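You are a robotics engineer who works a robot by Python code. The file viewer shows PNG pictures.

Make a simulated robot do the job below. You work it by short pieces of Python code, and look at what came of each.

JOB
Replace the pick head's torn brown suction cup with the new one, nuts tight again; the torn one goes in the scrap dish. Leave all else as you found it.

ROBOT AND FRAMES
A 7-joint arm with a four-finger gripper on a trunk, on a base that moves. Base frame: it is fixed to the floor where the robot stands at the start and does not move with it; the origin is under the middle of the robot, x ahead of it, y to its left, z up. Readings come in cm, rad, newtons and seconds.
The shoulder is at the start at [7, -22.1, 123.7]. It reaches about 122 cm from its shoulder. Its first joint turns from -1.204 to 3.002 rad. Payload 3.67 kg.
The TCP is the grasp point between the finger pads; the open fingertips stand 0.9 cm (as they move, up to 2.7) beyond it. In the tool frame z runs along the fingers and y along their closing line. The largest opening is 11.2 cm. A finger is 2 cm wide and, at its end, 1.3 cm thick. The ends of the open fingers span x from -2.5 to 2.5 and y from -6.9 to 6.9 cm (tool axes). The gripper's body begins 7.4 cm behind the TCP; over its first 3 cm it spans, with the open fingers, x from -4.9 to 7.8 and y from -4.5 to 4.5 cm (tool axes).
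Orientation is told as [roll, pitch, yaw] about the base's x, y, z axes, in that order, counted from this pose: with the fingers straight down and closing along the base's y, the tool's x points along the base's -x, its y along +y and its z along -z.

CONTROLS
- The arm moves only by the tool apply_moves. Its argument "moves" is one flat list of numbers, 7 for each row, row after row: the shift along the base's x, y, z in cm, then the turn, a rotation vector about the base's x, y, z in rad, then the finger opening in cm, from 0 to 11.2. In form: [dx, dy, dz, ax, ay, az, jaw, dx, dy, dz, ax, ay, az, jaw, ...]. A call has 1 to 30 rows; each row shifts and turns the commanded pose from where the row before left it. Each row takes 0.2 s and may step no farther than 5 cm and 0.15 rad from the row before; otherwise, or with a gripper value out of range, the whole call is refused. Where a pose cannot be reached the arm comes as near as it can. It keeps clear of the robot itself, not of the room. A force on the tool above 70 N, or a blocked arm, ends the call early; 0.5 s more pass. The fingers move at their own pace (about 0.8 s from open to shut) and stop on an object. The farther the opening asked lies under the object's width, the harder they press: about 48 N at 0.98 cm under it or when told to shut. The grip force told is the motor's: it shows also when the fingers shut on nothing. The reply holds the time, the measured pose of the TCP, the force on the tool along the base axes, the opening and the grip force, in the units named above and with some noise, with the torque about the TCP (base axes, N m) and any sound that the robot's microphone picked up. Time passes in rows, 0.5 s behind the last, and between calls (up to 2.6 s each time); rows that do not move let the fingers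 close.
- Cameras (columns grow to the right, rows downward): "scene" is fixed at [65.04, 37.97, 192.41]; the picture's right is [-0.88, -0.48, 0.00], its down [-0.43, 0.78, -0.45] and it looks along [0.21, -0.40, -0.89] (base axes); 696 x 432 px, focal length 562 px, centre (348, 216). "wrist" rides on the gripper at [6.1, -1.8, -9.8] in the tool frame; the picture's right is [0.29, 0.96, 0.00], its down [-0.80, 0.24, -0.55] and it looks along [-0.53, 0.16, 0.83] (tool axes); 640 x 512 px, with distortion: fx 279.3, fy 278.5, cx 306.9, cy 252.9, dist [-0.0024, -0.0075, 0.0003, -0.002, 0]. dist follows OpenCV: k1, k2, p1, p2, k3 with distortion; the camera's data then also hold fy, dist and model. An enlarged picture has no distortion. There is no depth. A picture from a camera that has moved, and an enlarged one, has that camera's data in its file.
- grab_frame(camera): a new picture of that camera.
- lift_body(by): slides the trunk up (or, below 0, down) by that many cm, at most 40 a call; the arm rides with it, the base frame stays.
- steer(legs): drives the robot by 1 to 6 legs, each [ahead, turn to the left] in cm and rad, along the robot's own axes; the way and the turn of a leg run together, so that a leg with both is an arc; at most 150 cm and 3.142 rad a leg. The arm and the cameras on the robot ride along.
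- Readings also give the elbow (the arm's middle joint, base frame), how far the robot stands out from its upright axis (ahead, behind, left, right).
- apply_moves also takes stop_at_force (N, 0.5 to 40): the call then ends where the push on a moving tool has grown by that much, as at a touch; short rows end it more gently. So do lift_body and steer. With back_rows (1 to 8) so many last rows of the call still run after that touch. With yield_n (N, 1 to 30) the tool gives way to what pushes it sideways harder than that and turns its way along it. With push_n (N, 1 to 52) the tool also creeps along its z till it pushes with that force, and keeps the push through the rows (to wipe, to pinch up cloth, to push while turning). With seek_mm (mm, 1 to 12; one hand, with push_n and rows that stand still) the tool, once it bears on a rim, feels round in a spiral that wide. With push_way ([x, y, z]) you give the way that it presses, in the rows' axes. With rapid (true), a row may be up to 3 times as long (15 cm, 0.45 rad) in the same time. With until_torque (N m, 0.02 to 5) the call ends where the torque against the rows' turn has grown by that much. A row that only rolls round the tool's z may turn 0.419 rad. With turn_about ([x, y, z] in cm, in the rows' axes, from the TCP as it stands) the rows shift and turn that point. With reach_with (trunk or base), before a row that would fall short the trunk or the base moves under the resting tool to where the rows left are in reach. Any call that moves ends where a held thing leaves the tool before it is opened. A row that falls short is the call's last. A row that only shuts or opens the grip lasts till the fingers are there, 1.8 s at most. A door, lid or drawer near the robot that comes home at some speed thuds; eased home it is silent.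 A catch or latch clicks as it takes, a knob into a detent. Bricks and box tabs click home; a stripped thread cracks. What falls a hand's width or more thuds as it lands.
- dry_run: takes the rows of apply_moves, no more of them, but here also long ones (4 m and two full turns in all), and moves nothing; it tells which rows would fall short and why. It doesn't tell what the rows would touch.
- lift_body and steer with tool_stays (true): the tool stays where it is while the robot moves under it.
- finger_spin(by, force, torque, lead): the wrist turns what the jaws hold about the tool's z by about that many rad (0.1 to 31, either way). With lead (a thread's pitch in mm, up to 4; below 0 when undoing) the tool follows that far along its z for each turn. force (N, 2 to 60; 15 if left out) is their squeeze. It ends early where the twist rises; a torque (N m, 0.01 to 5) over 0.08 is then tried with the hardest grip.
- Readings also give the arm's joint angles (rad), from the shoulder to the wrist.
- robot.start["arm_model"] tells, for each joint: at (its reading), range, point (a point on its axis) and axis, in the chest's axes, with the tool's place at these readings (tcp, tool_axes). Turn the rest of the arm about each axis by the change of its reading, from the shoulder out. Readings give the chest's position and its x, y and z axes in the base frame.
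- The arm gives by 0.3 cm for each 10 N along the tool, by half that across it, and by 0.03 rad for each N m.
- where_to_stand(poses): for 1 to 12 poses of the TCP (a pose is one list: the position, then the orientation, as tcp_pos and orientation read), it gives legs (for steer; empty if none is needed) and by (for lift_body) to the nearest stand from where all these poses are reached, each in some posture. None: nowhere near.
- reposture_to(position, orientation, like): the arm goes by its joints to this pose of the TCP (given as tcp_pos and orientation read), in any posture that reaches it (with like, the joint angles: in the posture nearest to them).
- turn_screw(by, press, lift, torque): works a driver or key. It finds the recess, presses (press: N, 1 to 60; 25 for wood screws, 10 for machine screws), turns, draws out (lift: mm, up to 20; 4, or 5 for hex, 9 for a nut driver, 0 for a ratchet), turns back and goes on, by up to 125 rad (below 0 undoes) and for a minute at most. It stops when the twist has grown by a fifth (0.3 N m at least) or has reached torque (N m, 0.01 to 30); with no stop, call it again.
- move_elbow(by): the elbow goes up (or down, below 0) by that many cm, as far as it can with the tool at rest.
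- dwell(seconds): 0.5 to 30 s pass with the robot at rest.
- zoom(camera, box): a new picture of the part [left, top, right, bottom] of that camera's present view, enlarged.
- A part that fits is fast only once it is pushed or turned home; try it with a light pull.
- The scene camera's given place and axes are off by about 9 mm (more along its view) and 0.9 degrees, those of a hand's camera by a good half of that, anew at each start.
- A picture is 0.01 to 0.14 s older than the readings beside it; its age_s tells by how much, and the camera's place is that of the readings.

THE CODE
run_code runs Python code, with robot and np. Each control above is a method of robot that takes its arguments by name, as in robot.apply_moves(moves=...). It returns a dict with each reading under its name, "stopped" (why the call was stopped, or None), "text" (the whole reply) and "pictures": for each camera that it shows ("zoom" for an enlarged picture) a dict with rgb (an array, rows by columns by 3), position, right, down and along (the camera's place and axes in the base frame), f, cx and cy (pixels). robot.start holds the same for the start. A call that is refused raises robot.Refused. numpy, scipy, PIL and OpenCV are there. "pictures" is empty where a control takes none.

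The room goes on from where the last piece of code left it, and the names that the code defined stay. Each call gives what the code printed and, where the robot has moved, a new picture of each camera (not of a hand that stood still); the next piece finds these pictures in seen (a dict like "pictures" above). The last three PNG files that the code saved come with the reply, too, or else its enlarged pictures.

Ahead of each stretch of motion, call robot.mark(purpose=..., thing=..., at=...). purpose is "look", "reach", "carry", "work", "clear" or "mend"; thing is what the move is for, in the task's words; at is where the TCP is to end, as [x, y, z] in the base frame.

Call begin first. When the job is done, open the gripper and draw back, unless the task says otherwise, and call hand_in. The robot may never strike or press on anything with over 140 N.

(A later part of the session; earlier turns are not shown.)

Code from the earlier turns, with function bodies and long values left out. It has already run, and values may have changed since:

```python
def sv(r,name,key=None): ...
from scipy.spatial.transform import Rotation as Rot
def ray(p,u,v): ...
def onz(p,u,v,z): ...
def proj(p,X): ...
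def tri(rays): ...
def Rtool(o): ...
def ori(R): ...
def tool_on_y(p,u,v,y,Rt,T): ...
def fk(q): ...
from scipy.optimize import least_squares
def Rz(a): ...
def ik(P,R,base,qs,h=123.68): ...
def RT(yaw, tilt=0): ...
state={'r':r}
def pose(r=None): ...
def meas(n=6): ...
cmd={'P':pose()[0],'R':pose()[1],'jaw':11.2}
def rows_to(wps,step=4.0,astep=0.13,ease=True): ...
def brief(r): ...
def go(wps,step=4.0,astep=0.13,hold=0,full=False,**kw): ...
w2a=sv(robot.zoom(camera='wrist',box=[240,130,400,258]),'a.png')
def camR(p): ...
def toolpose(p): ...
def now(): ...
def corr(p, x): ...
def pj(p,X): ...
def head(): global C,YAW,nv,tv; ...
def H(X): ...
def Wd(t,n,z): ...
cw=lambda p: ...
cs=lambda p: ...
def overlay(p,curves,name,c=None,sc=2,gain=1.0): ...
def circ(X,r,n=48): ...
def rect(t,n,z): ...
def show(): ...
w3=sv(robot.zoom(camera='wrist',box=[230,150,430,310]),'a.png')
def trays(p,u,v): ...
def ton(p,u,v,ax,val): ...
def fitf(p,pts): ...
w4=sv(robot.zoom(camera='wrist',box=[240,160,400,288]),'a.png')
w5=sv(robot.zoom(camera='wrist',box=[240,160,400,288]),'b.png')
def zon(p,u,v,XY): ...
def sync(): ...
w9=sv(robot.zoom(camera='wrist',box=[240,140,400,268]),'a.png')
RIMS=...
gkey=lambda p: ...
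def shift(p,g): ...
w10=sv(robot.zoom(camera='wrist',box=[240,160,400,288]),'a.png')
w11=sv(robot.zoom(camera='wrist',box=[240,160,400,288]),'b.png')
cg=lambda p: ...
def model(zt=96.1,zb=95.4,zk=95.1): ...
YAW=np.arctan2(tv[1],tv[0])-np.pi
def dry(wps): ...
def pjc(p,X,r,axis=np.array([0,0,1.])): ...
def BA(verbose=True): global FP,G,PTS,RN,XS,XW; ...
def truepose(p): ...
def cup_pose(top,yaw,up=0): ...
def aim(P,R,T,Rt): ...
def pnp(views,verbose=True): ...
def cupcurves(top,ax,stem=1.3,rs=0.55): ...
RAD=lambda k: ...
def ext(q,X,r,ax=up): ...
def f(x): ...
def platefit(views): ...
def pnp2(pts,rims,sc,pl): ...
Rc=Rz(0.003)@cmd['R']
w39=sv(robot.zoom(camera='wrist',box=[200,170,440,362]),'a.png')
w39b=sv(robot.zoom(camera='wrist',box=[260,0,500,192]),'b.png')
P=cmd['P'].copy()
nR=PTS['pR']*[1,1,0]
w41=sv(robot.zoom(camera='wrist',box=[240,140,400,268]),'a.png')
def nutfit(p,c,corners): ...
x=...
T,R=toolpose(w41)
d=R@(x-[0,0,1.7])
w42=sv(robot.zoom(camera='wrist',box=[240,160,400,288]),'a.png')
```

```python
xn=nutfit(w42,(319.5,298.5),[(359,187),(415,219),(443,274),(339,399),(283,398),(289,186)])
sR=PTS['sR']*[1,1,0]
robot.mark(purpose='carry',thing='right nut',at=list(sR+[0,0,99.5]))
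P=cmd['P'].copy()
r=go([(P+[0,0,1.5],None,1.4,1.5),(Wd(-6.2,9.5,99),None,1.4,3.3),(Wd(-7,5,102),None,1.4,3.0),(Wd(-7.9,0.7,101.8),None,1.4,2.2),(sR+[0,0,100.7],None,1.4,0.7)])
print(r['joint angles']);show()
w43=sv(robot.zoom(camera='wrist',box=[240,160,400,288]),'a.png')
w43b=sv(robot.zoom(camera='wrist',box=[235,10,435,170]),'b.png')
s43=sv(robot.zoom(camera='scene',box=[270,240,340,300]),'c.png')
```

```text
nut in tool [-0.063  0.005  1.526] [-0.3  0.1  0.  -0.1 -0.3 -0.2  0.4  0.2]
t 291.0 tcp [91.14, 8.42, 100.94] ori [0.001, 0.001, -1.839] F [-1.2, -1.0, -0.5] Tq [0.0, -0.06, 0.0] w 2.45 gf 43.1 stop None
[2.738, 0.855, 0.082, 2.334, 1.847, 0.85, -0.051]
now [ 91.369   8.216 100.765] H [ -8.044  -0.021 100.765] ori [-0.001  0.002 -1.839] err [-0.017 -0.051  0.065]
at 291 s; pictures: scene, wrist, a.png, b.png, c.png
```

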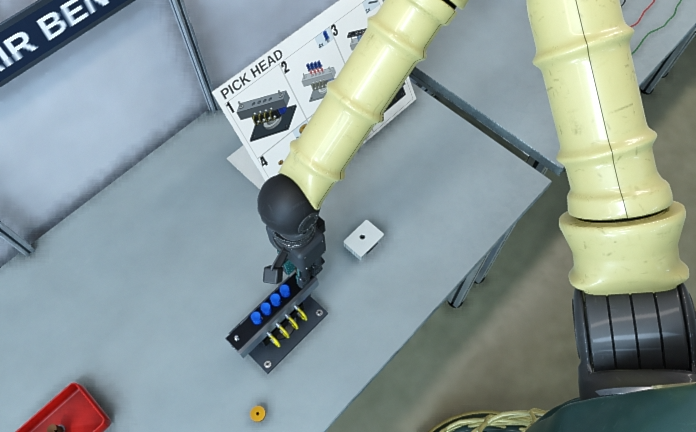

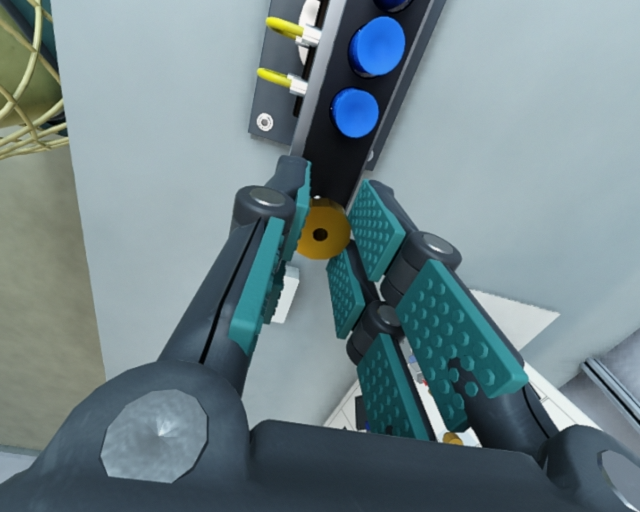

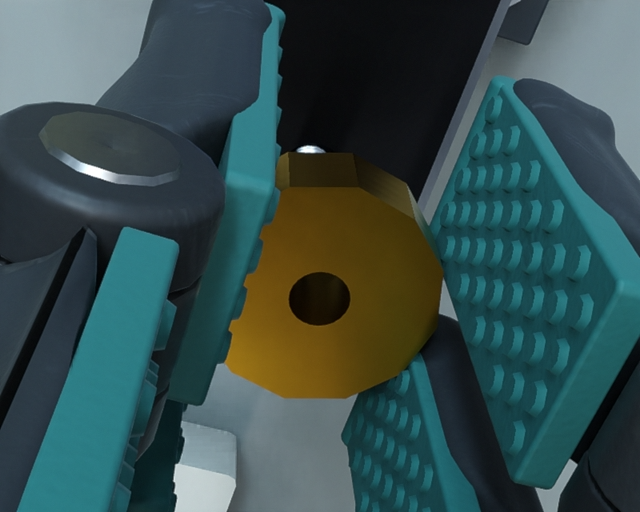

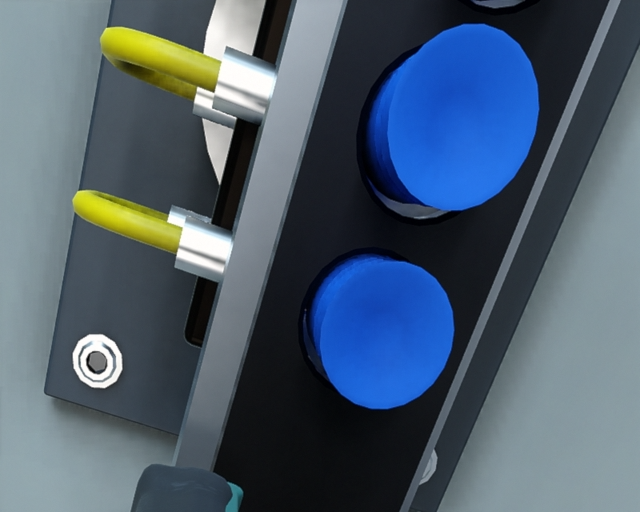

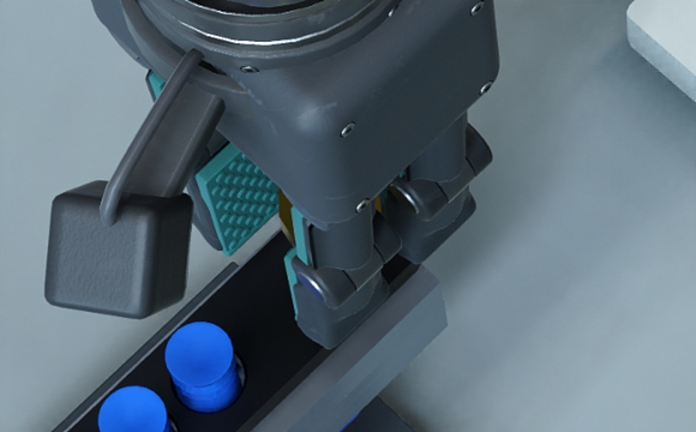

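```python
T,R=pnp([(w43b,{'c0':(387,334),'c1':(464,117),'bR':(97.5,362)})])
xn=np.array([-0.04,0,1.5]);N=T+R@xn;tg=(PTS['sR']+PTS['nR'])/2;print(H(N),H(tg))
print('stud base seen at',ext(cg(w43),tg*[1,1,0]+[0,0,95.95],0.3))
d=(tg-N)*[1,1,0];print(d);assert np.linalg.norm(d)<0.25
P=cmd['P']+d;Pline=P.copy()
r=go([(P-[0,0,0.25],None,1.4,0.13),(P-[0,0,1.9],None,1.4)],step=0.1,stop_at_force=3,full=True)
show()
w44=sv(robot.zoom(camera='wrist',box=[240,160,400,288]),'a.png')
w44b=sv(robot.zoom(camera='wrist',box=[235,10,435,170]),'b.png')
```

```text
g [-0.014  0.073  0.165 -0.    -0.002  0.002] res [-0.2  0.9  2.1 -0.2 -1.1  1.   0.4  2.9 -0.9 -2.7  1.4  0.6] 
H [ -7.978  -0.055 100.929] ori [ 0.001  0.002 -1.837]
[-8.014 -0.052 99.429] [-8.    -0.009 97.248]
stud base seen at [288.516 148.207 333.167 189.943]
[ 0.045  0.002 -0.   ]
time_s: 294.6
tcp_pos: [91.43, 8.55, 99.47]
orientation: [0.001, 0.001, -1.841]
wrist_force: [0.9, -0.2, -0.8]
torque: [-0.01, 0.04, 0.02]
grip_width: 2.45
grasp_force: 43.2
joint angles: [2.702, 0.85, 0.082, 2.334, 1.815, 0.824, -0.026]
elbow: [77.29, -24.77, 153.49]
joints allow a turn about the tool's z of: [3.84, -2.967]
trunk travel left (down, up): [-68.6, 15.4]
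robot x, y, heading: [30.27, 21.27, 0.417]
stands out: [57.9, 28.0, 30.0, 71.0]
chest position: [30.17, 21.09, 123.76]
chest axes: [[0.9167, 0.3996, -0.0002], [-0.3996, 0.9167, 0.0007], [0.0005, -0.0005, 1.0]]
stopped in row 16: the force on the tool changed by as much as was asked; the commanded pose now lies on the row's line, as far along as the tool got
now [91.371  8.26  99.221] H [-8.001 -0.031 99.221] ori [-0.002 -0.001 -1.84 ] err [-0.059 -0.29  -0.249]
at 295 s; pictures: scene, wrist, a.png, b.png
```

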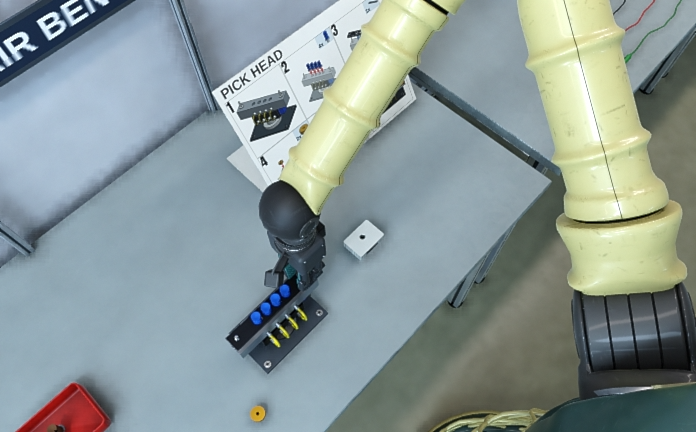

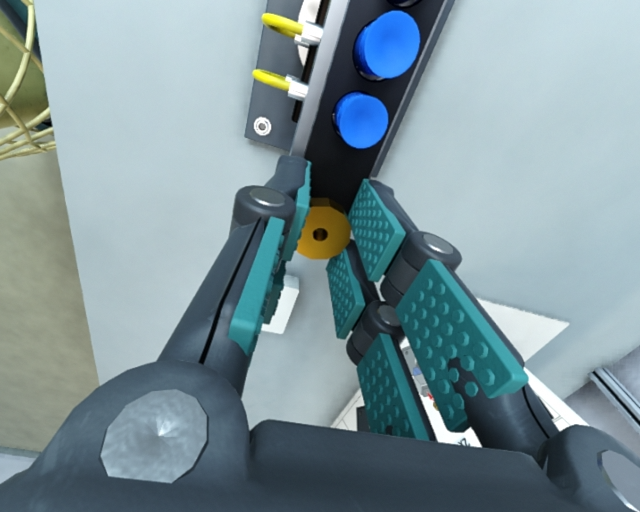

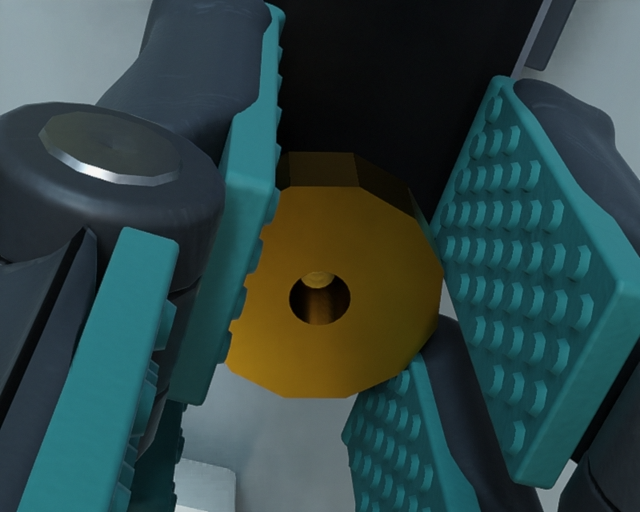

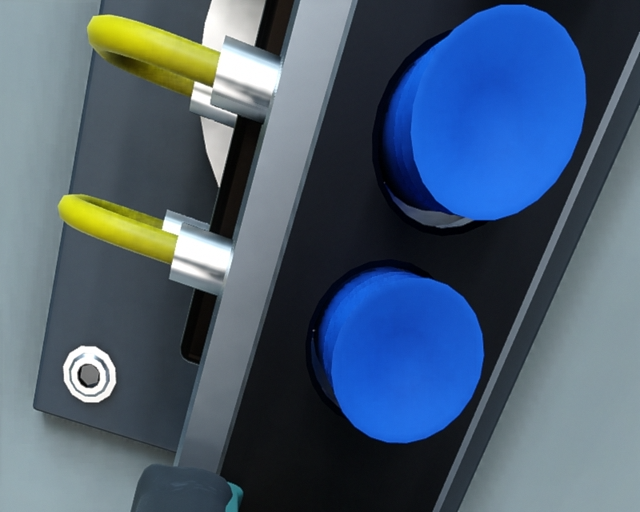

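```python
robot.mark(purpose='work',thing='right nut',at=list(sR+[0,0,98.9]))
r=robot.finger_spin(by=31,force=20,torque=0.25,lead=1.0);print(r['text']);state['r']=r
show()
w45=sv(robot.zoom(camera='wrist',box=[240,160,400,288]),'a.png')
```

```text
time_s: 356.3
tcp_pos: [91.31, 8.49, 98.87]
orientation: [-0.003, -0.004, 1.916]
wrist_force: [0.5, 0.2, -0.7]
mean force: [0.23, -0.36, 0.59]
torque: [0.0, 0.0, 0.01]
grip_width: 3.69
grasp_force: 0.0
joint angles: [2.691, 0.536, -0.086, 2.334, 2.073, 0.497, 2.309]
elbow: [76.68, -11.86, 162.22]
trunk travel left (down, up): [-68.6, 15.4]
robot x, y, heading: [30.27, 21.27, 0.417]
stands out: [58.0, 28.0, 30.0, 58.0]
chest position: [30.16, 21.11, 123.76]
chest axes: [[0.9167, 0.3997, -0.0001], [-0.3997, 0.9167, 0.0005], [0.0003, -0.0004, 1.0]]
fingers rolled: 24.906
strokes: 10
stopped: the twist at the wrist rose to the torque asked for
now [91.572  8.398 98.77 ] H [-7.815  0.125 98.77 ] ori [-0.006 -0.002  1.918] err [ 0.142 -0.152 -0.7  ]
at 356 s; pictures: scene, wrist, a.png
```

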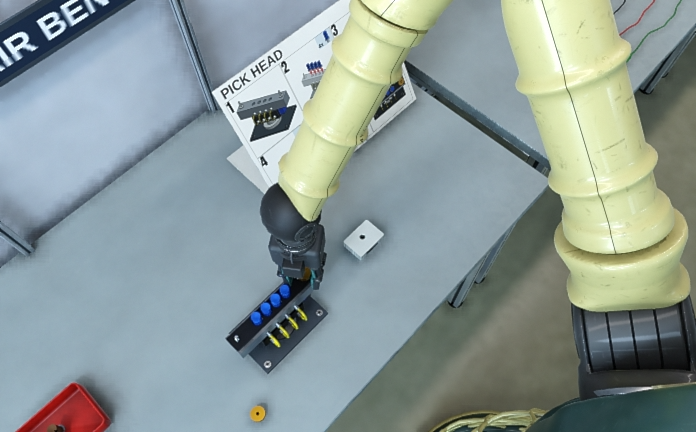

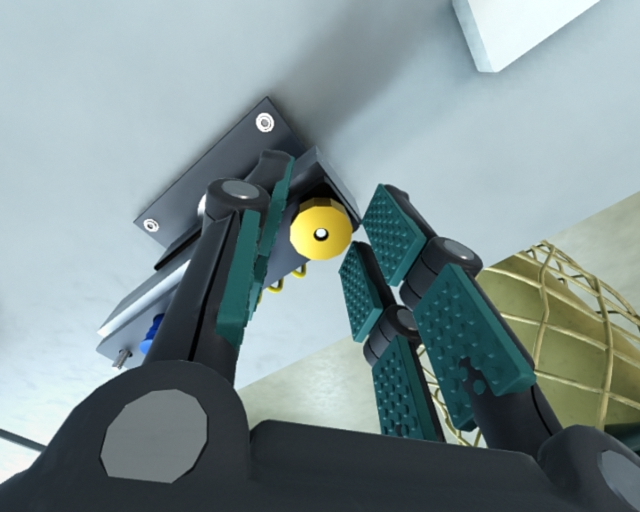

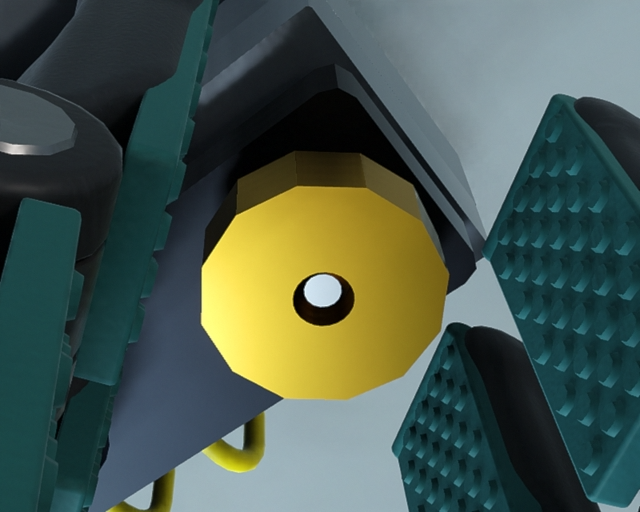

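```python
from scipy.ndimage import map_coordinates,gaussian_filter
def edgepts(p,c,r0,r1,ch,sign,angs):
    im=np.asarray(p['rgb']).astype(float);g=gaussian_filter(im@np.array(ch,float),0.7);out=[]
    rs=np.arange(r0,r1,0.1)
    for a in np.radians(angs):
        v=map_coordinates(g,[c[1]+rs*np.sin(a),c[0]+rs*np.cos(a)],order=3);dv=sign*np.gradient(v);i=dv.argmax()
        out.append((c[0]+rs[i]*np.cos(a),c[1]+rs[i]*np.sin(a)))
    return out
def circfit(p,pts,z):
    X=np.array([onz(cw(p),*uv,z)[:2] for uv in pts])
    s=least_squares(lambda x:np.linalg.norm(X-x[:2],axis=1)-x[2],np.r_[X.mean(0),0.3],loss='soft_l1',f_scale=0.003);return s.x
def studdepth(p,h,st,ztool):
    T,R=toolpose(p);z=T[2]-ztool
    a=circfit(p,edgepts(p,h,22,35,[1,1,-1],1,range(-40,221,6)),z)
    b=circfit(p,edgepts(p,st,12,22,[0,0,1],-1,range(-50,231,6)),z)
    uv=pj(cw(p),np.r_[b[:2],z]);S=zon(p,*uv,a[:2]);print('depth',round(z-S[2],4),'r',a[2].round(3),b[2].round(3),'lat',(S[:2]-a[:2]))
studdepth(w10,(319.5,279.5),(318.5,271),1.95)
studdepth(w11,(317.5,277),(316.5,268),2.0)
studdepth(w45,(323.5,299),(323,290.5),1.5)
print('left: tight, one turn out')
studdepth(w4,(323.5,275),(323,267),1.95)
studdepth(w5,(313,256),(312,244.5),2.45)
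```

```text
depth 0.1981 r 0.329 0.198 lat [-0. -0.]
depth 0.2029 r 0.331 0.199 lat [-0.001 -0.   ]
depth 0.1943 r 0.331 0.202 lat [0.001 0.001]
left: tight, one turn out
depth 0.2003 r 0.329 0.199 lat [-0. -0.]
depth 0.299 r 0.333 0.199 lat [-0. -0.]
at 356 s; pictures: none, as the robot has not moved
```

```python
sync();P=cmd['P'].copy();y0=ori(cmd['R'])[2]
robot.mark(purpose='clear',thing='right nut',at=list(P+[0,0,3.5]))
go([(P+[0,0,3.5],None,3.7,1.2)])
nL=PTS['pL']*[1,1,0]
robot.mark(purpose='reach',thing='left nut',at=list(nL+[0,0,88]))
r=go([(Wd(3,-5,104),RT(y0+1.0),3.7),(Wd(13,-9,99.5),RT(y0+1.85),3.7),(nL+[0,0,90.5],RT(YAW),3.7,2.5)],astep=0.145)
print(r['joint angles']);show()
w46=sv(robot.zoom(camera='wrist',box=[240,140,400,268]),'a.png')
```

```text
t 357.2 tcp [91.24, 8.32, 102.43] ori [-0.004, -0.004, 1.916] F [0.2, -0.2, 0.1] Tq [-0.05, -0.04, -0.03] w 3.69 gf 0.0 stop None
t 361.3 tcp [87.87, 32.11, 90.44] ori [0.0, -0.002, -1.838] F [0.3, 0.4, 0.0] Tq [0.0, -0.02, 0.0] w 3.69 gf 0.1 stop None
[2.176, 0.475, 0.569, 2.192, 1.705, 0.735, 0.483]
now [87.935 31.836 90.471] H [13.799 -9.643 90.471] ori [ 0.002 -0.001 -1.837] err [-0.121 -0.172 -0.029]
at 361 s; pictures: scene, wrist, a.png
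```

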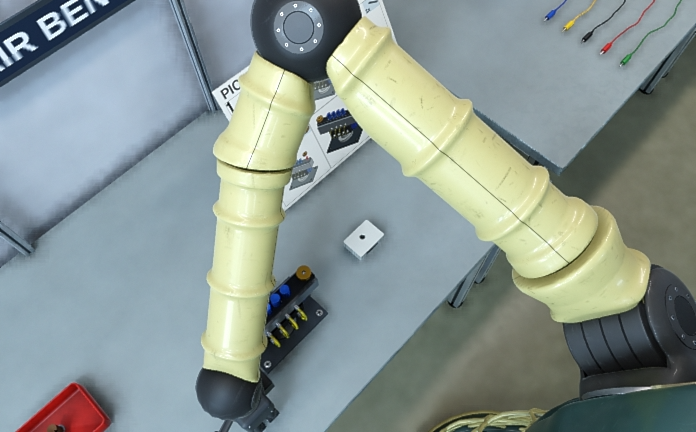

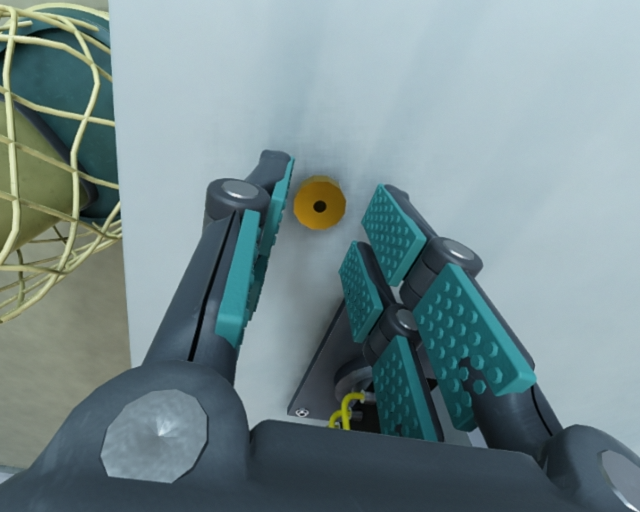

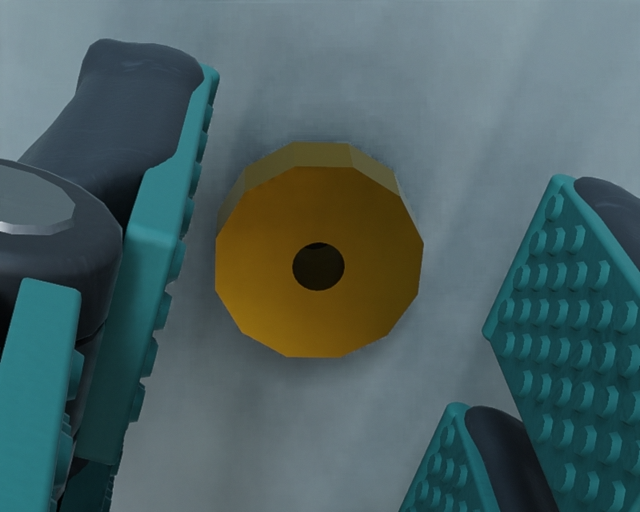

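```python
x=nutfit(w46,(318.5,266.5),[(292,167),(354,167),(401,195),(423,243),(420,293),(388,335),(338,357),(288,357),(241,332),(216,287),(216,236),(245,191)])
T,R=toolpose(w46);d=R@(x-[0.03,0,1.75]);print(d)
assert np.linalg.norm(d[:2])<0.4 and -3<d[2]<-2
go([(cmd['P']+d,None,3.7)],step=0.5,stop_at_force=4)
r=go([(cmd['P'],None,1.4)],hold=2)
assert 2.3<r['grip_width']<2.75
sL=(PTS['sL']+PTS['nL'])/2*[1,1,0]
robot.mark(purpose='carry',thing='left nut',at=list(sL+[0,0,99.5]))
P=cmd['P'].copy()
r=go([(P+[0,0,1.5],None,1.4,1.5),(Wd(13.2,-8.5,99),None,1.4,3.3),(Wd(11,-4.8,102),None,1.4,3.0),(Wd(8.4,-0.6,101.9),None,1.4,2.2),(sL+[0,0,100.9],None,1.4,0.7)])
show()
w47=sv(robot.zoom(camera='wrist',box=[240,140,400,268]),'a.png')
w47b=sv(robot.zoom(camera='wrist',box=[190,250,390,410]),'b.png')
s47=sv(robot.zoom(camera='scene',box=[205,310,285,360]),'c.png')
```

```text
nut in tool [0.11  0.064 4.124] [ 0.2  0.  -0.4  0.   0.4 -0.8  0.7  0.2 -0.7  0.2  0.5 -0.7  0.2  0.3]
[ 0.085  0.056 -2.374]
t 362.6 tcp [87.92, 31.99, 88.19] ori [0.0, -0.003, -1.84] F [-1.2, -0.8, -0.3] Tq [0.02, 0.03, -0.01] w 3.69 gf 0.1 stop None
t 363.6 tcp [87.85, 32.12, 88.18] ori [-0.002, -0.001, -1.84] F [-0.6, 0.9, 0.7] Tq [-0.04, -0.01, 0.02] w 2.43 gf 45.2 stop None
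t 366.4 tcp [95.6, 23.84, 100.97] ori [0.001, 0.003, -1.839] F [-0.1, -0.2, -0.4] Tq [0.0, -0.01, 0.02] w 2.43 gf 45.4 stop None
now [ 95.793  23.578 100.891] H [  7.941   0.137 100.891] ori [-0.001  0.001 -1.836] err [ 0.113 -0.115 -0.009]
at 366 s; pictures: scene, wrist, a.png, b.png, c.png
```

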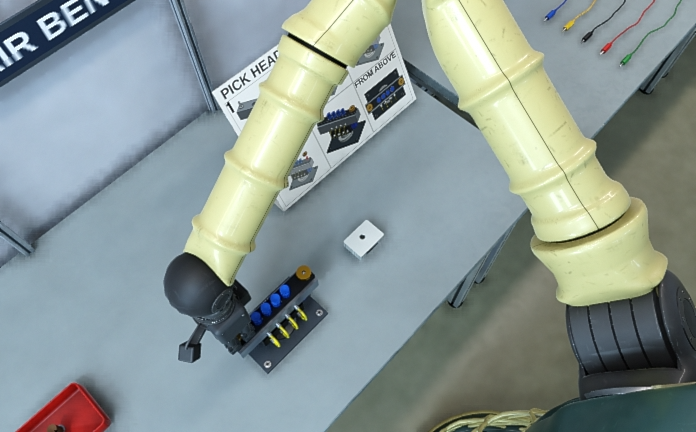

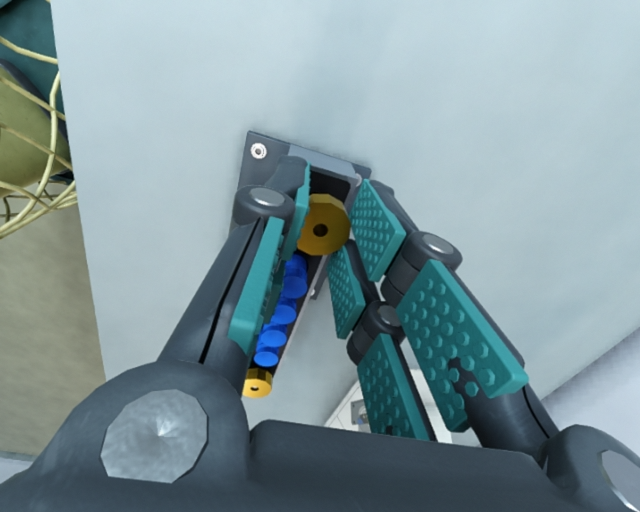

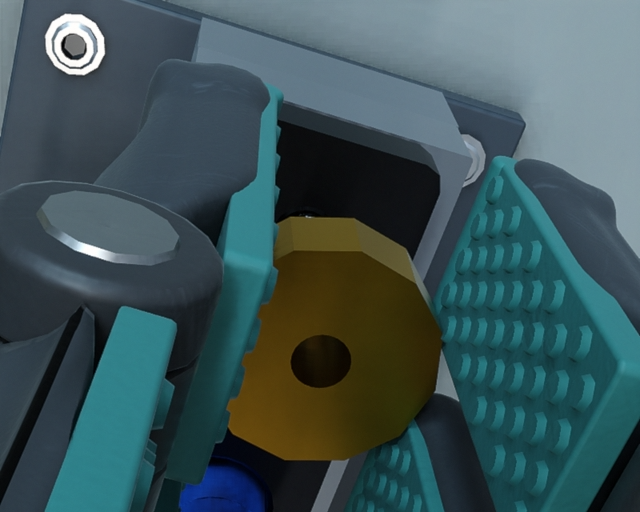

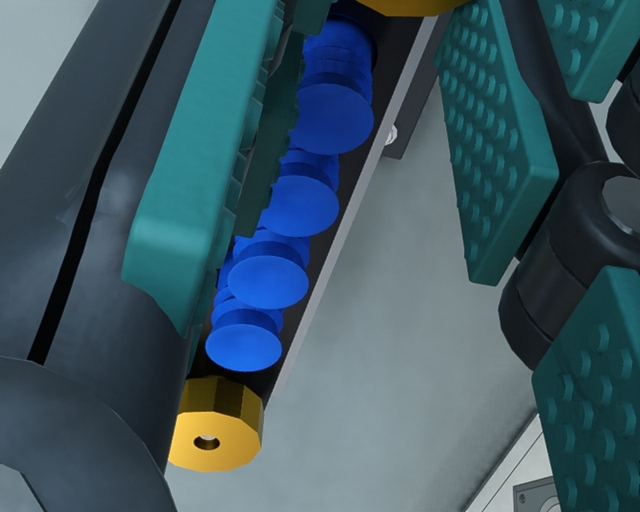

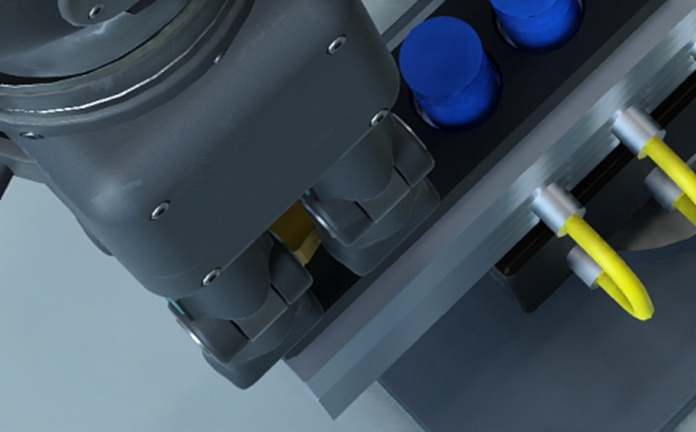

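```python
ks=[onz(cg(p),*uv,94.87) for p,uv in [(w4,(497,124.5)),(w3,(397,76)),(w2a,(515,163))]];print([H(k) for k in ks]);PTS['kB']=np.mean(ks,0)
xn=nutfit(w47,(320.5,361.5),[(359,251),(414,283),(441,337),(342,461),(285,460),(289,249)])
T,R=pnp([(w47,{'bL':(75,46),'kB':(473,157)}),(w47b,{'nR':(206.5,443),'c0':(243.5,347.5),'c1':(268,282),'c3':(330,119)})])
N=T+R@xn;print(H(N),H(sL));print('stud base',ext(cg(w47),sL+[0,0,95.95],0.3))
d=(sL-N)*[1,1,0];print(d)
```

```text
[array([ 9.45 ,  1.957, 94.87 ]), array([ 9.482,  1.91 , 94.87 ]), array([ 9.416,  1.955, 94.87 ])]
nut in tool [0.    0.007 1.797] [-0.6 -0.1 -0.1 -0.3 -0.6  0.   0.2  0.8]
g [-0.118  0.02  -0.033  0.    -0.001  0.001] res [-1.5  0.3 -0.4  0.1 -0.3  0.3  0.3  0.3  0.2 -0.3  0.3 -0.5  1.4  1.3
 -1.  -1.2 -1.5  0.4] 
H [  7.929   0.018 100.858] ori [-0.     0.002 -1.836]
[ 7.932  0.024 99.061] [ 8.021 -0.003  0.   ]
stud base [286.967 220.864 331.985 263.092]
[-0.003  0.093 -0.   ]
at 366 s; pictures: none, as the robot has not moved
```

```python
P=cmd['P']+d*0.85;Pline=P.copy()
r=go([(P-[0,0,0.25],None,1.4,0.13),(P-[0,0,1.8],None,1.4)],step=0.1,stop_at_force=3,full=True)
show()
w48=sv(robot.zoom(camera='wrist',box=[240,140,400,268]),'a.png')
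```

```text
time_s: 370.0
tcp_pos: [95.38, 23.86, 99.77]
orientation: [0.001, 0.002, -1.84]
wrist_force: [-0.4, 1.4, 1.3]
torque: [0.0, -0.05, -0.03]
grip_width: 2.43
grasp_force: 44.7
joint angles: [2.351, 0.724, 0.536, 2.152, 1.868, 0.925, 0.134]
elbow: [86.56, -14.38, 149.64]
joints allow a turn about the tool's z of: [3.665, -3.142]
trunk travel left (down, up): [-68.6, 15.4]
robot x, y, heading: [30.27, 21.27, 0.417]
stands out: [67.5, 28.0, 30.0, 64.8]
chest position: [30.15, 21.12, 123.76]
chest axes: [[0.9167, 0.3997, -0.0001], [-0.3997, 0.9167, 0.0003], [0.0003, -0.0003, 1.0]]
stopped in row 16: the force on the tool changed by as much as was asked; the commanded pose now lies on the row's line, as far along as the tool got
now [95.569 23.725 99.68 ] H [ 8.022 -0.119 99.68 ] ori [ 0.002  0.004 -1.839] err [ 0.189 -0.135 -0.09 ]
at 370 s; pictures: scene, wrist, a.png
```

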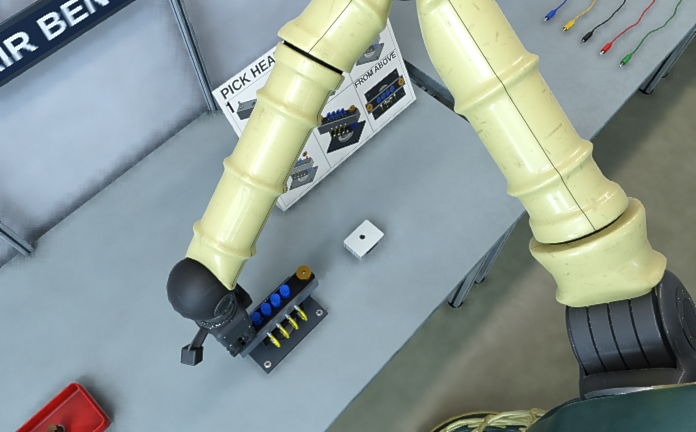

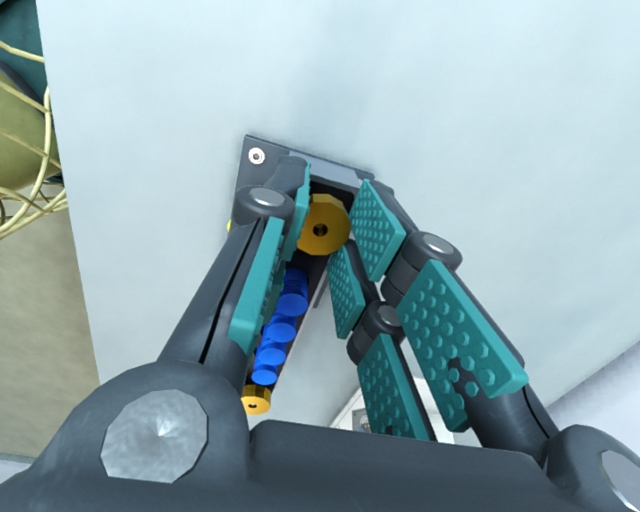

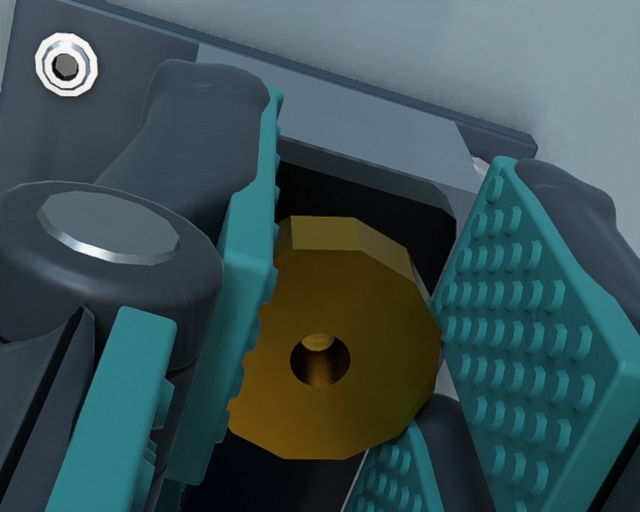

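```python
robot.mark(purpose='work',thing='left nut',at=list(sL+[0,0,99.2]))
r=robot.finger_spin(by=31,force=20,torque=0.25,lead=1.0);print(r['text']);state['r']=r
show()
w49=sv(robot.zoom(camera='wrist',box=[240,160,400,288]),'a.png')
```

```text
time_s: 427.6
tcp_pos: [95.47, 23.82, 99.52]
orientation: [0.001, -0.022, 1.127]
wrist_force: [-0.4, 0.4, 0.3]
mean force: [-0.31, 0.36, -0.53]
torque: [0.02, -0.01, -0.02]
grip_width: 5.61
grasp_force: 0.2
joint angles: [2.531, 0.278, 0.134, 2.157, 2.454, 0.464, 3.007]
elbow: [80.09, 3.69, 162.99]
trunk travel left (down, up): [-68.6, 15.4]
robot x, y, heading: [30.27, 21.27, 0.417]
stands out: [67.7, 28.0, 30.0, 43.6]
chest position: [30.14, 21.16, 123.8]
chest axes: [[0.9167, 0.3996, -0.0002], [-0.3996, 0.9167, 0.0], [0.0002, 0.0001, 1.0]]
fingers rolled: 13.352
strokes: 13
now [95.711 23.622 99.476] H [ 7.961  0.046 99.476] ori [ 0.002 -0.021  1.128] err [ 0.331 -0.238 -0.294]
at 428 s; pictures: scene, wrist, a.png
```

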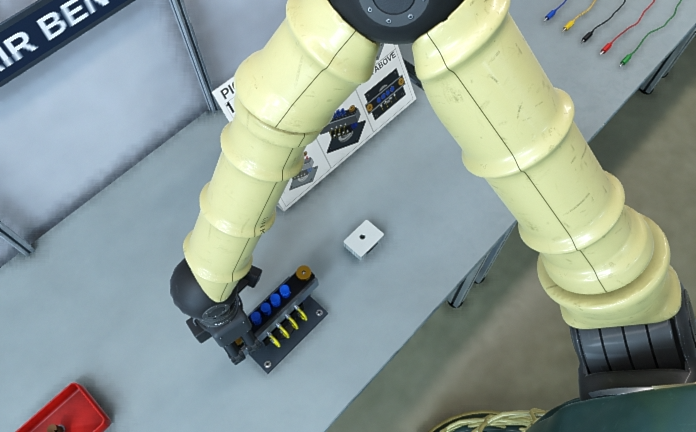

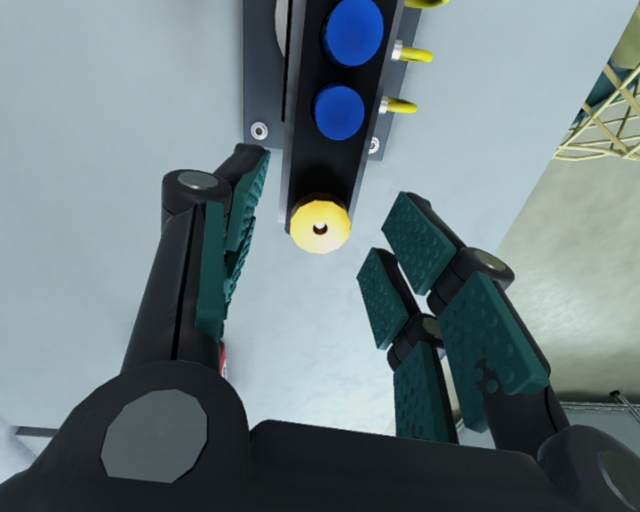

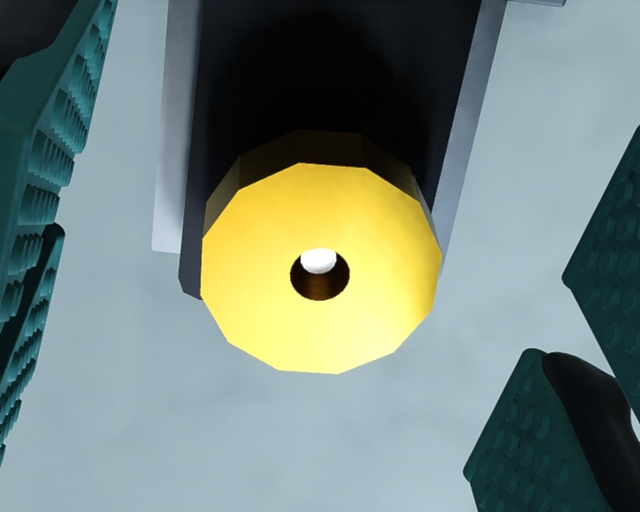

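```python
x=nutfit(w49,(320,274),[(300,163),(366,168),(419,202),(442,256),(433,311),(395,352),(338,374),(279,370),(228,342),(201,295),(202,238),(239,188)])
sync();P=cmd['P'].copy()
R1=Rz(0.13)@cmd['R']
r=go([(P,None,3.3),(P,Rz(0.28)@cmd['R'],3.3)],astep=0.14,until_torque=0.3);print(r['joint angles']);show()
w50=sv(robot.zoom(camera='wrist',box=[240,160,400,288]),'a.png')
```

```text
nut in tool [ 0.051 -0.008  1.86 ] [-0.1  0.7 -0.3 -0.5 -0.2 -0.5  0.7  0.3  0.1 -0.1  0.2 -0.5  0.4  0.4]
t 428.9 tcp [95.44, 23.79, 99.57] ori [-0.004, -0.015, 1.408] F [0.2, 0.4, 0.4] Tq [-0.02, 0.02, -0.01] w 3.34 gf 0.1 stop None
[2.522, 0.33, 0.173, 2.155, 2.347, 0.511, 2.817]
now [95.515 23.729 99.649] H [ 8.012 -0.171 99.649] ori [-0.002 -0.013  1.412] err [-0.135  0.098  0.171]
at 429 s; pictures: scene, wrist, a.png
```

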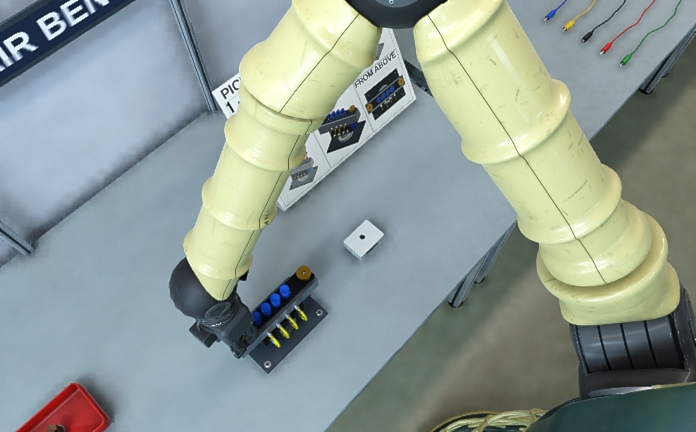

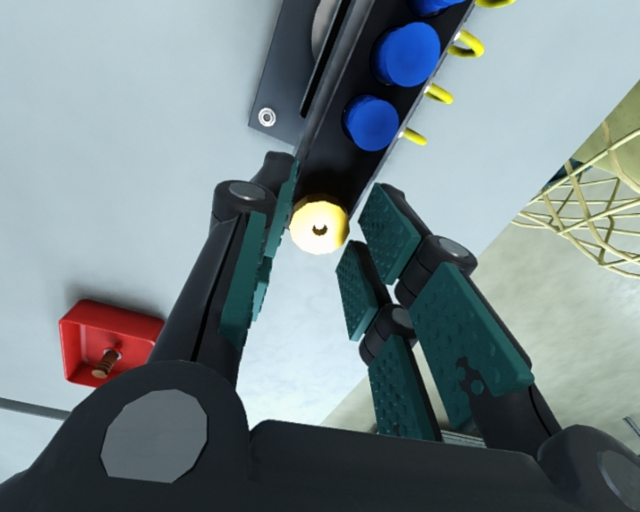

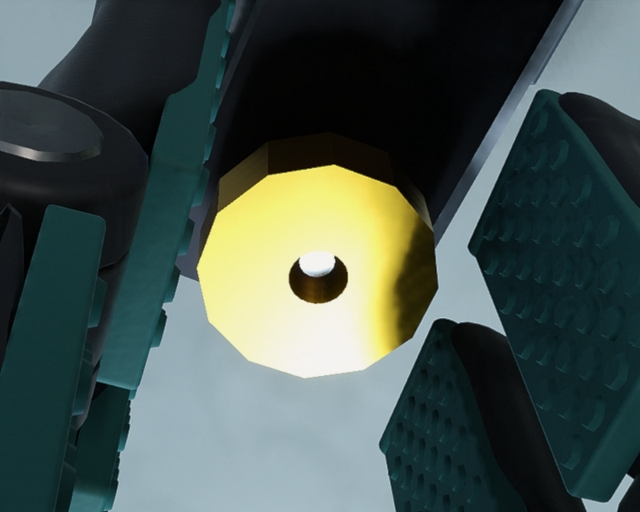

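```python
sync();P=cmd['P'].copy()
r=go([(P,RT(1.55),3.3),(P,RT(3.4),3.3),(P,RT(5.25),3.3)],astep=0.148,until_torque=0.4);print(r['joint angles'],r['elbow']);show()
w51=sv(robot.zoom(camera='wrist',box=[240,160,400,288]),'a.png')
```

```text
t 434.7 tcp [95.6, 23.9, 99.49] ori [0.007, -0.004, -1.031] F [0.2, 0.3, 0.1] Tq [-0.01, -0.01, 0.02] w 3.34 gf 0.0 stop None
[2.279, 0.799, 0.639, 2.154, 1.796, 1.016, -0.634] [87.84, -16.73, 146.32]
now [95.609 23.621 99.391] H [ 7.933 -0.053 99.391] ori [ 0.008 -0.003 -1.03 ] err [ 0.071 -0.049 -0.199]
at 435 s; pictures: scene, wrist, a.png
```

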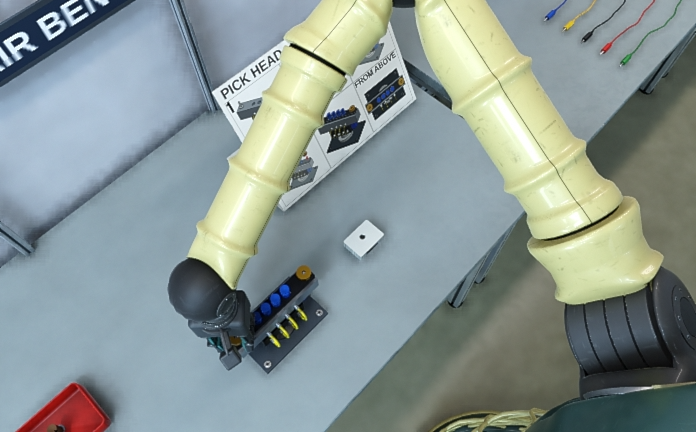

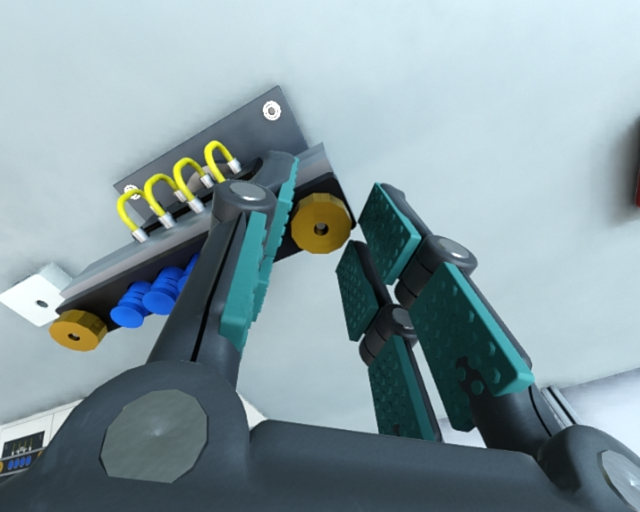

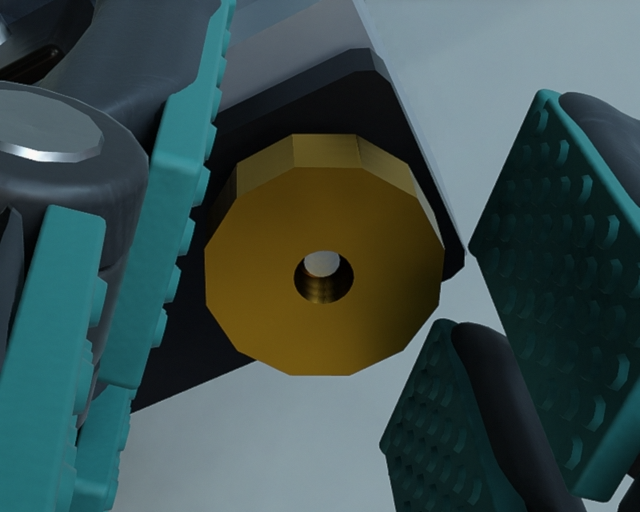

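```python
r=robot.finger_spin(by=18,force=20,torque=0.25,lead=1.0);print(r['text']);state['r']=r
show()
w52=sv(robot.zoom(camera='wrist',box=[240,160,400,288]),'a.png')
```

```text
time_s: 477.4
tcp_pos: [95.55, 23.82, 99.52]
orientation: [-0.002, -0.012, 1.296]
wrist_force: [0.3, 0.0, 0.4]
mean force: [-0.74, -0.37, 0.44]
torque: [0.01, 0.04, 0.0]
grip_width: 5.63
grasp_force: 0.0
joint angles: [2.513, 0.344, 0.187, 2.154, 2.309, 0.527, 2.964]
elbow: [81.08, 0.69, 161.63]
trunk travel left (down, up): [-68.7, 15.3]
robot x, y, heading: [30.27, 21.27, 0.417]
stands out: [68.0, 28.0, 30.0, 47.2]
chest position: [30.2, 21.1, 123.79]
chest axes: [[0.9167, 0.3997, -0.0001], [-0.3997, 0.9167, 0.0003], [0.0002, -0.0003, 1.0]]
fingers rolled: 11.711
strokes: 8
stopped: the twist at the wrist rose to the torque asked for
now [95.576 23.677 99.315] H [ 7.979 -0.099 99.315] ori [-0.005 -0.009  1.298] err [ 0.038  0.008 -0.274]
at 477 s; pictures: scene, wrist, a.png
```

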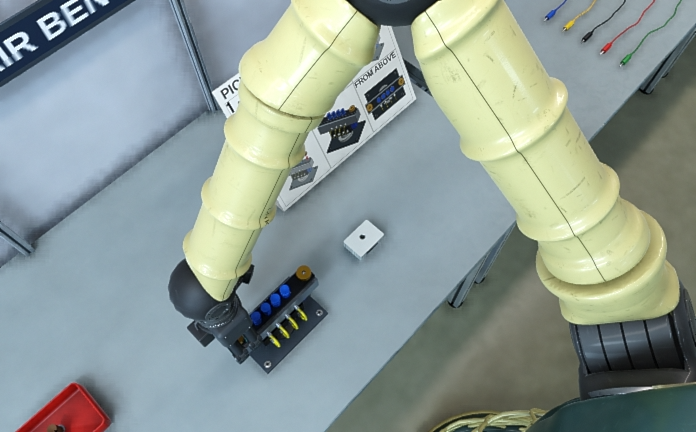

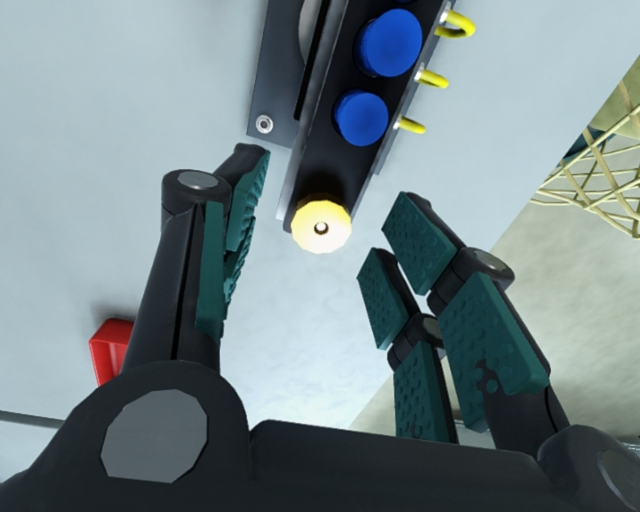

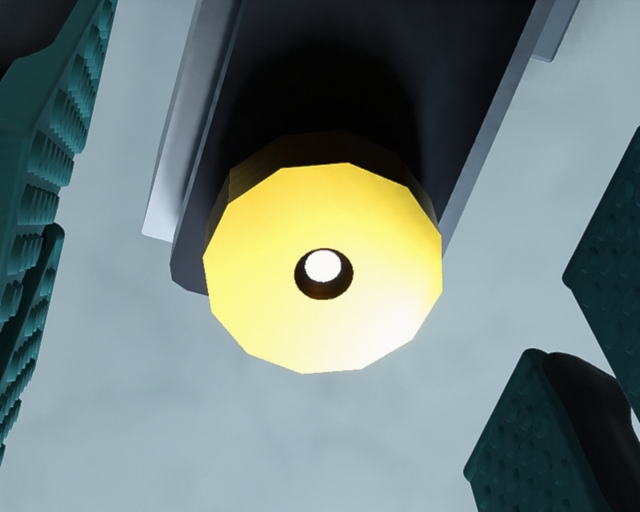

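```python
studdepth(w52,(323.5,274),(322.5,265.5),1.95)
for i in range(3):
    p=robot.zoom(camera='wrist',box=[240,160,400,288])['pictures']['zoom'];studdepth(p,(323.5,274),(322.5,265.5),1.95)
def nutang(p,c,corners,zt):
    T,R=toolpose(p);z=T[2]-zt;X=onz(cw(p),*c,z);a=[np.arctan2(*(onz(cw(p),*uv,z)-X)[[1,0]]) for uv in corners]
    return np.degrees(np.angle(np.mean(np.exp(12j*np.array(a))))/12)
print('L start',nutang(w4,(323.5,275),RIMS[1][2],1.95),'L now',nutang(w52,(323.5,274),[(282,167),(348,163),(407,188),(441,236),(442,291),(413,340),(361,370),(302,374),(247,353),(211,313),(203,258),(227,204)],1.95))
print('R start',nutang(w9,(317,255),RIMS[0][2],4.3),'R now',nutang(w45,(323.5,299),[(299,186),(367,188),(422,222),(448,276),(441,333),(402,377),(345,400),(284,398),(230,370),(201,323),(202,265),(236,214)],1.5))
```

```text
depth 0.1922 r 0.328 0.201 lat [0. 0.]
depth 0.1922 r 0.328 0.201 lat [0. 0.]
depth 0.1924 r 0.329 0.201 lat [0. 0.]
depth 0.1923 r 0.328 0.201 lat [0. 0.]
L start 13.584468238606126 L now -8.082676677977808
R start 13.838805949632032 R now -11.074974748244106
at 477 s; pictures: 295_zoom.png, 296_zoom.png, 297_zoom.png
```

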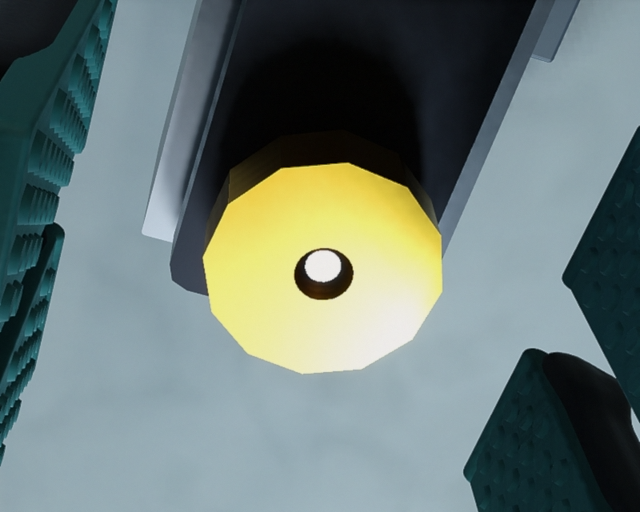

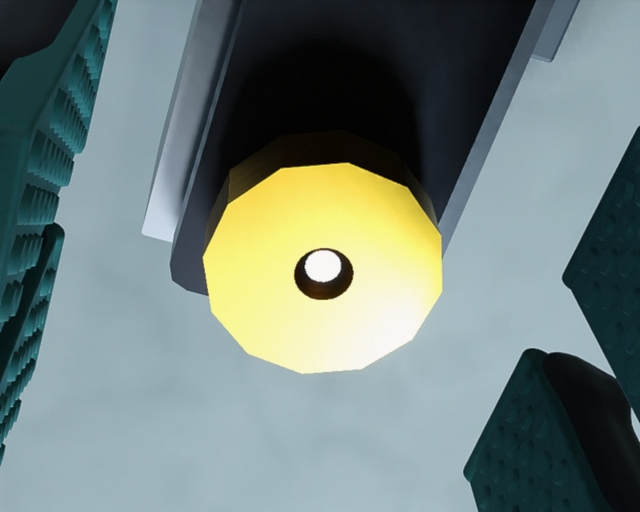

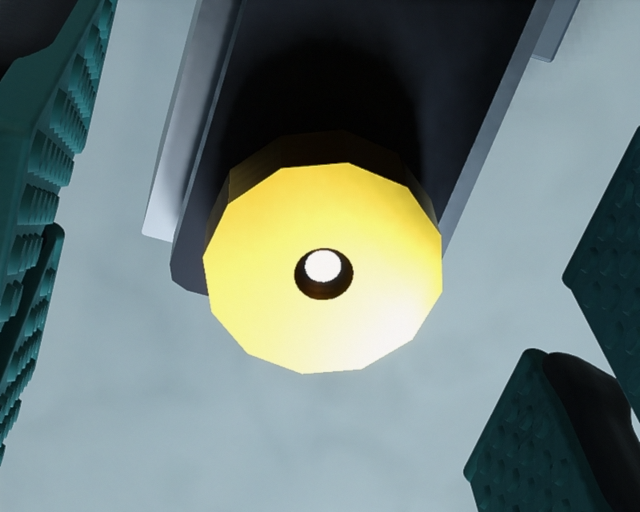

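```python
sync();P=cmd['P'].copy();E=P+[0,0,17]+3*tv+2*nv
robot.mark(purpose='clear',thing='left nut',at=list(E))
r=go([(P+[0,0,4],None,8,2.0),(E,RT(1.9),11.2,2.8)]);print(r['joint angles'])
a=sv(robot.zoom(camera='scene',box=[216,258,332,362]),'a.png')
b=sv(robot.zoom(camera='scene',box=[0,340,150,432]),'b.png')
c=sv(robot.zoom(camera='scene',box=[330,205,400,275]),'c.png')
```

```text
t 479.4 tcp [98.36, 26.2, 116.48] ori [-0.003, -0.004, 1.907] F [-0.1, 0.3, 0.0] Tq [0.0, -0.02, 0.0] w 11.17 gf 0.2 stop None
[2.674, 0.508, 0.391, 2.021, 2.372, 0.965, 2.318]
at 479 s; pictures: scene, wrist, a.png, b.png, c.png
```

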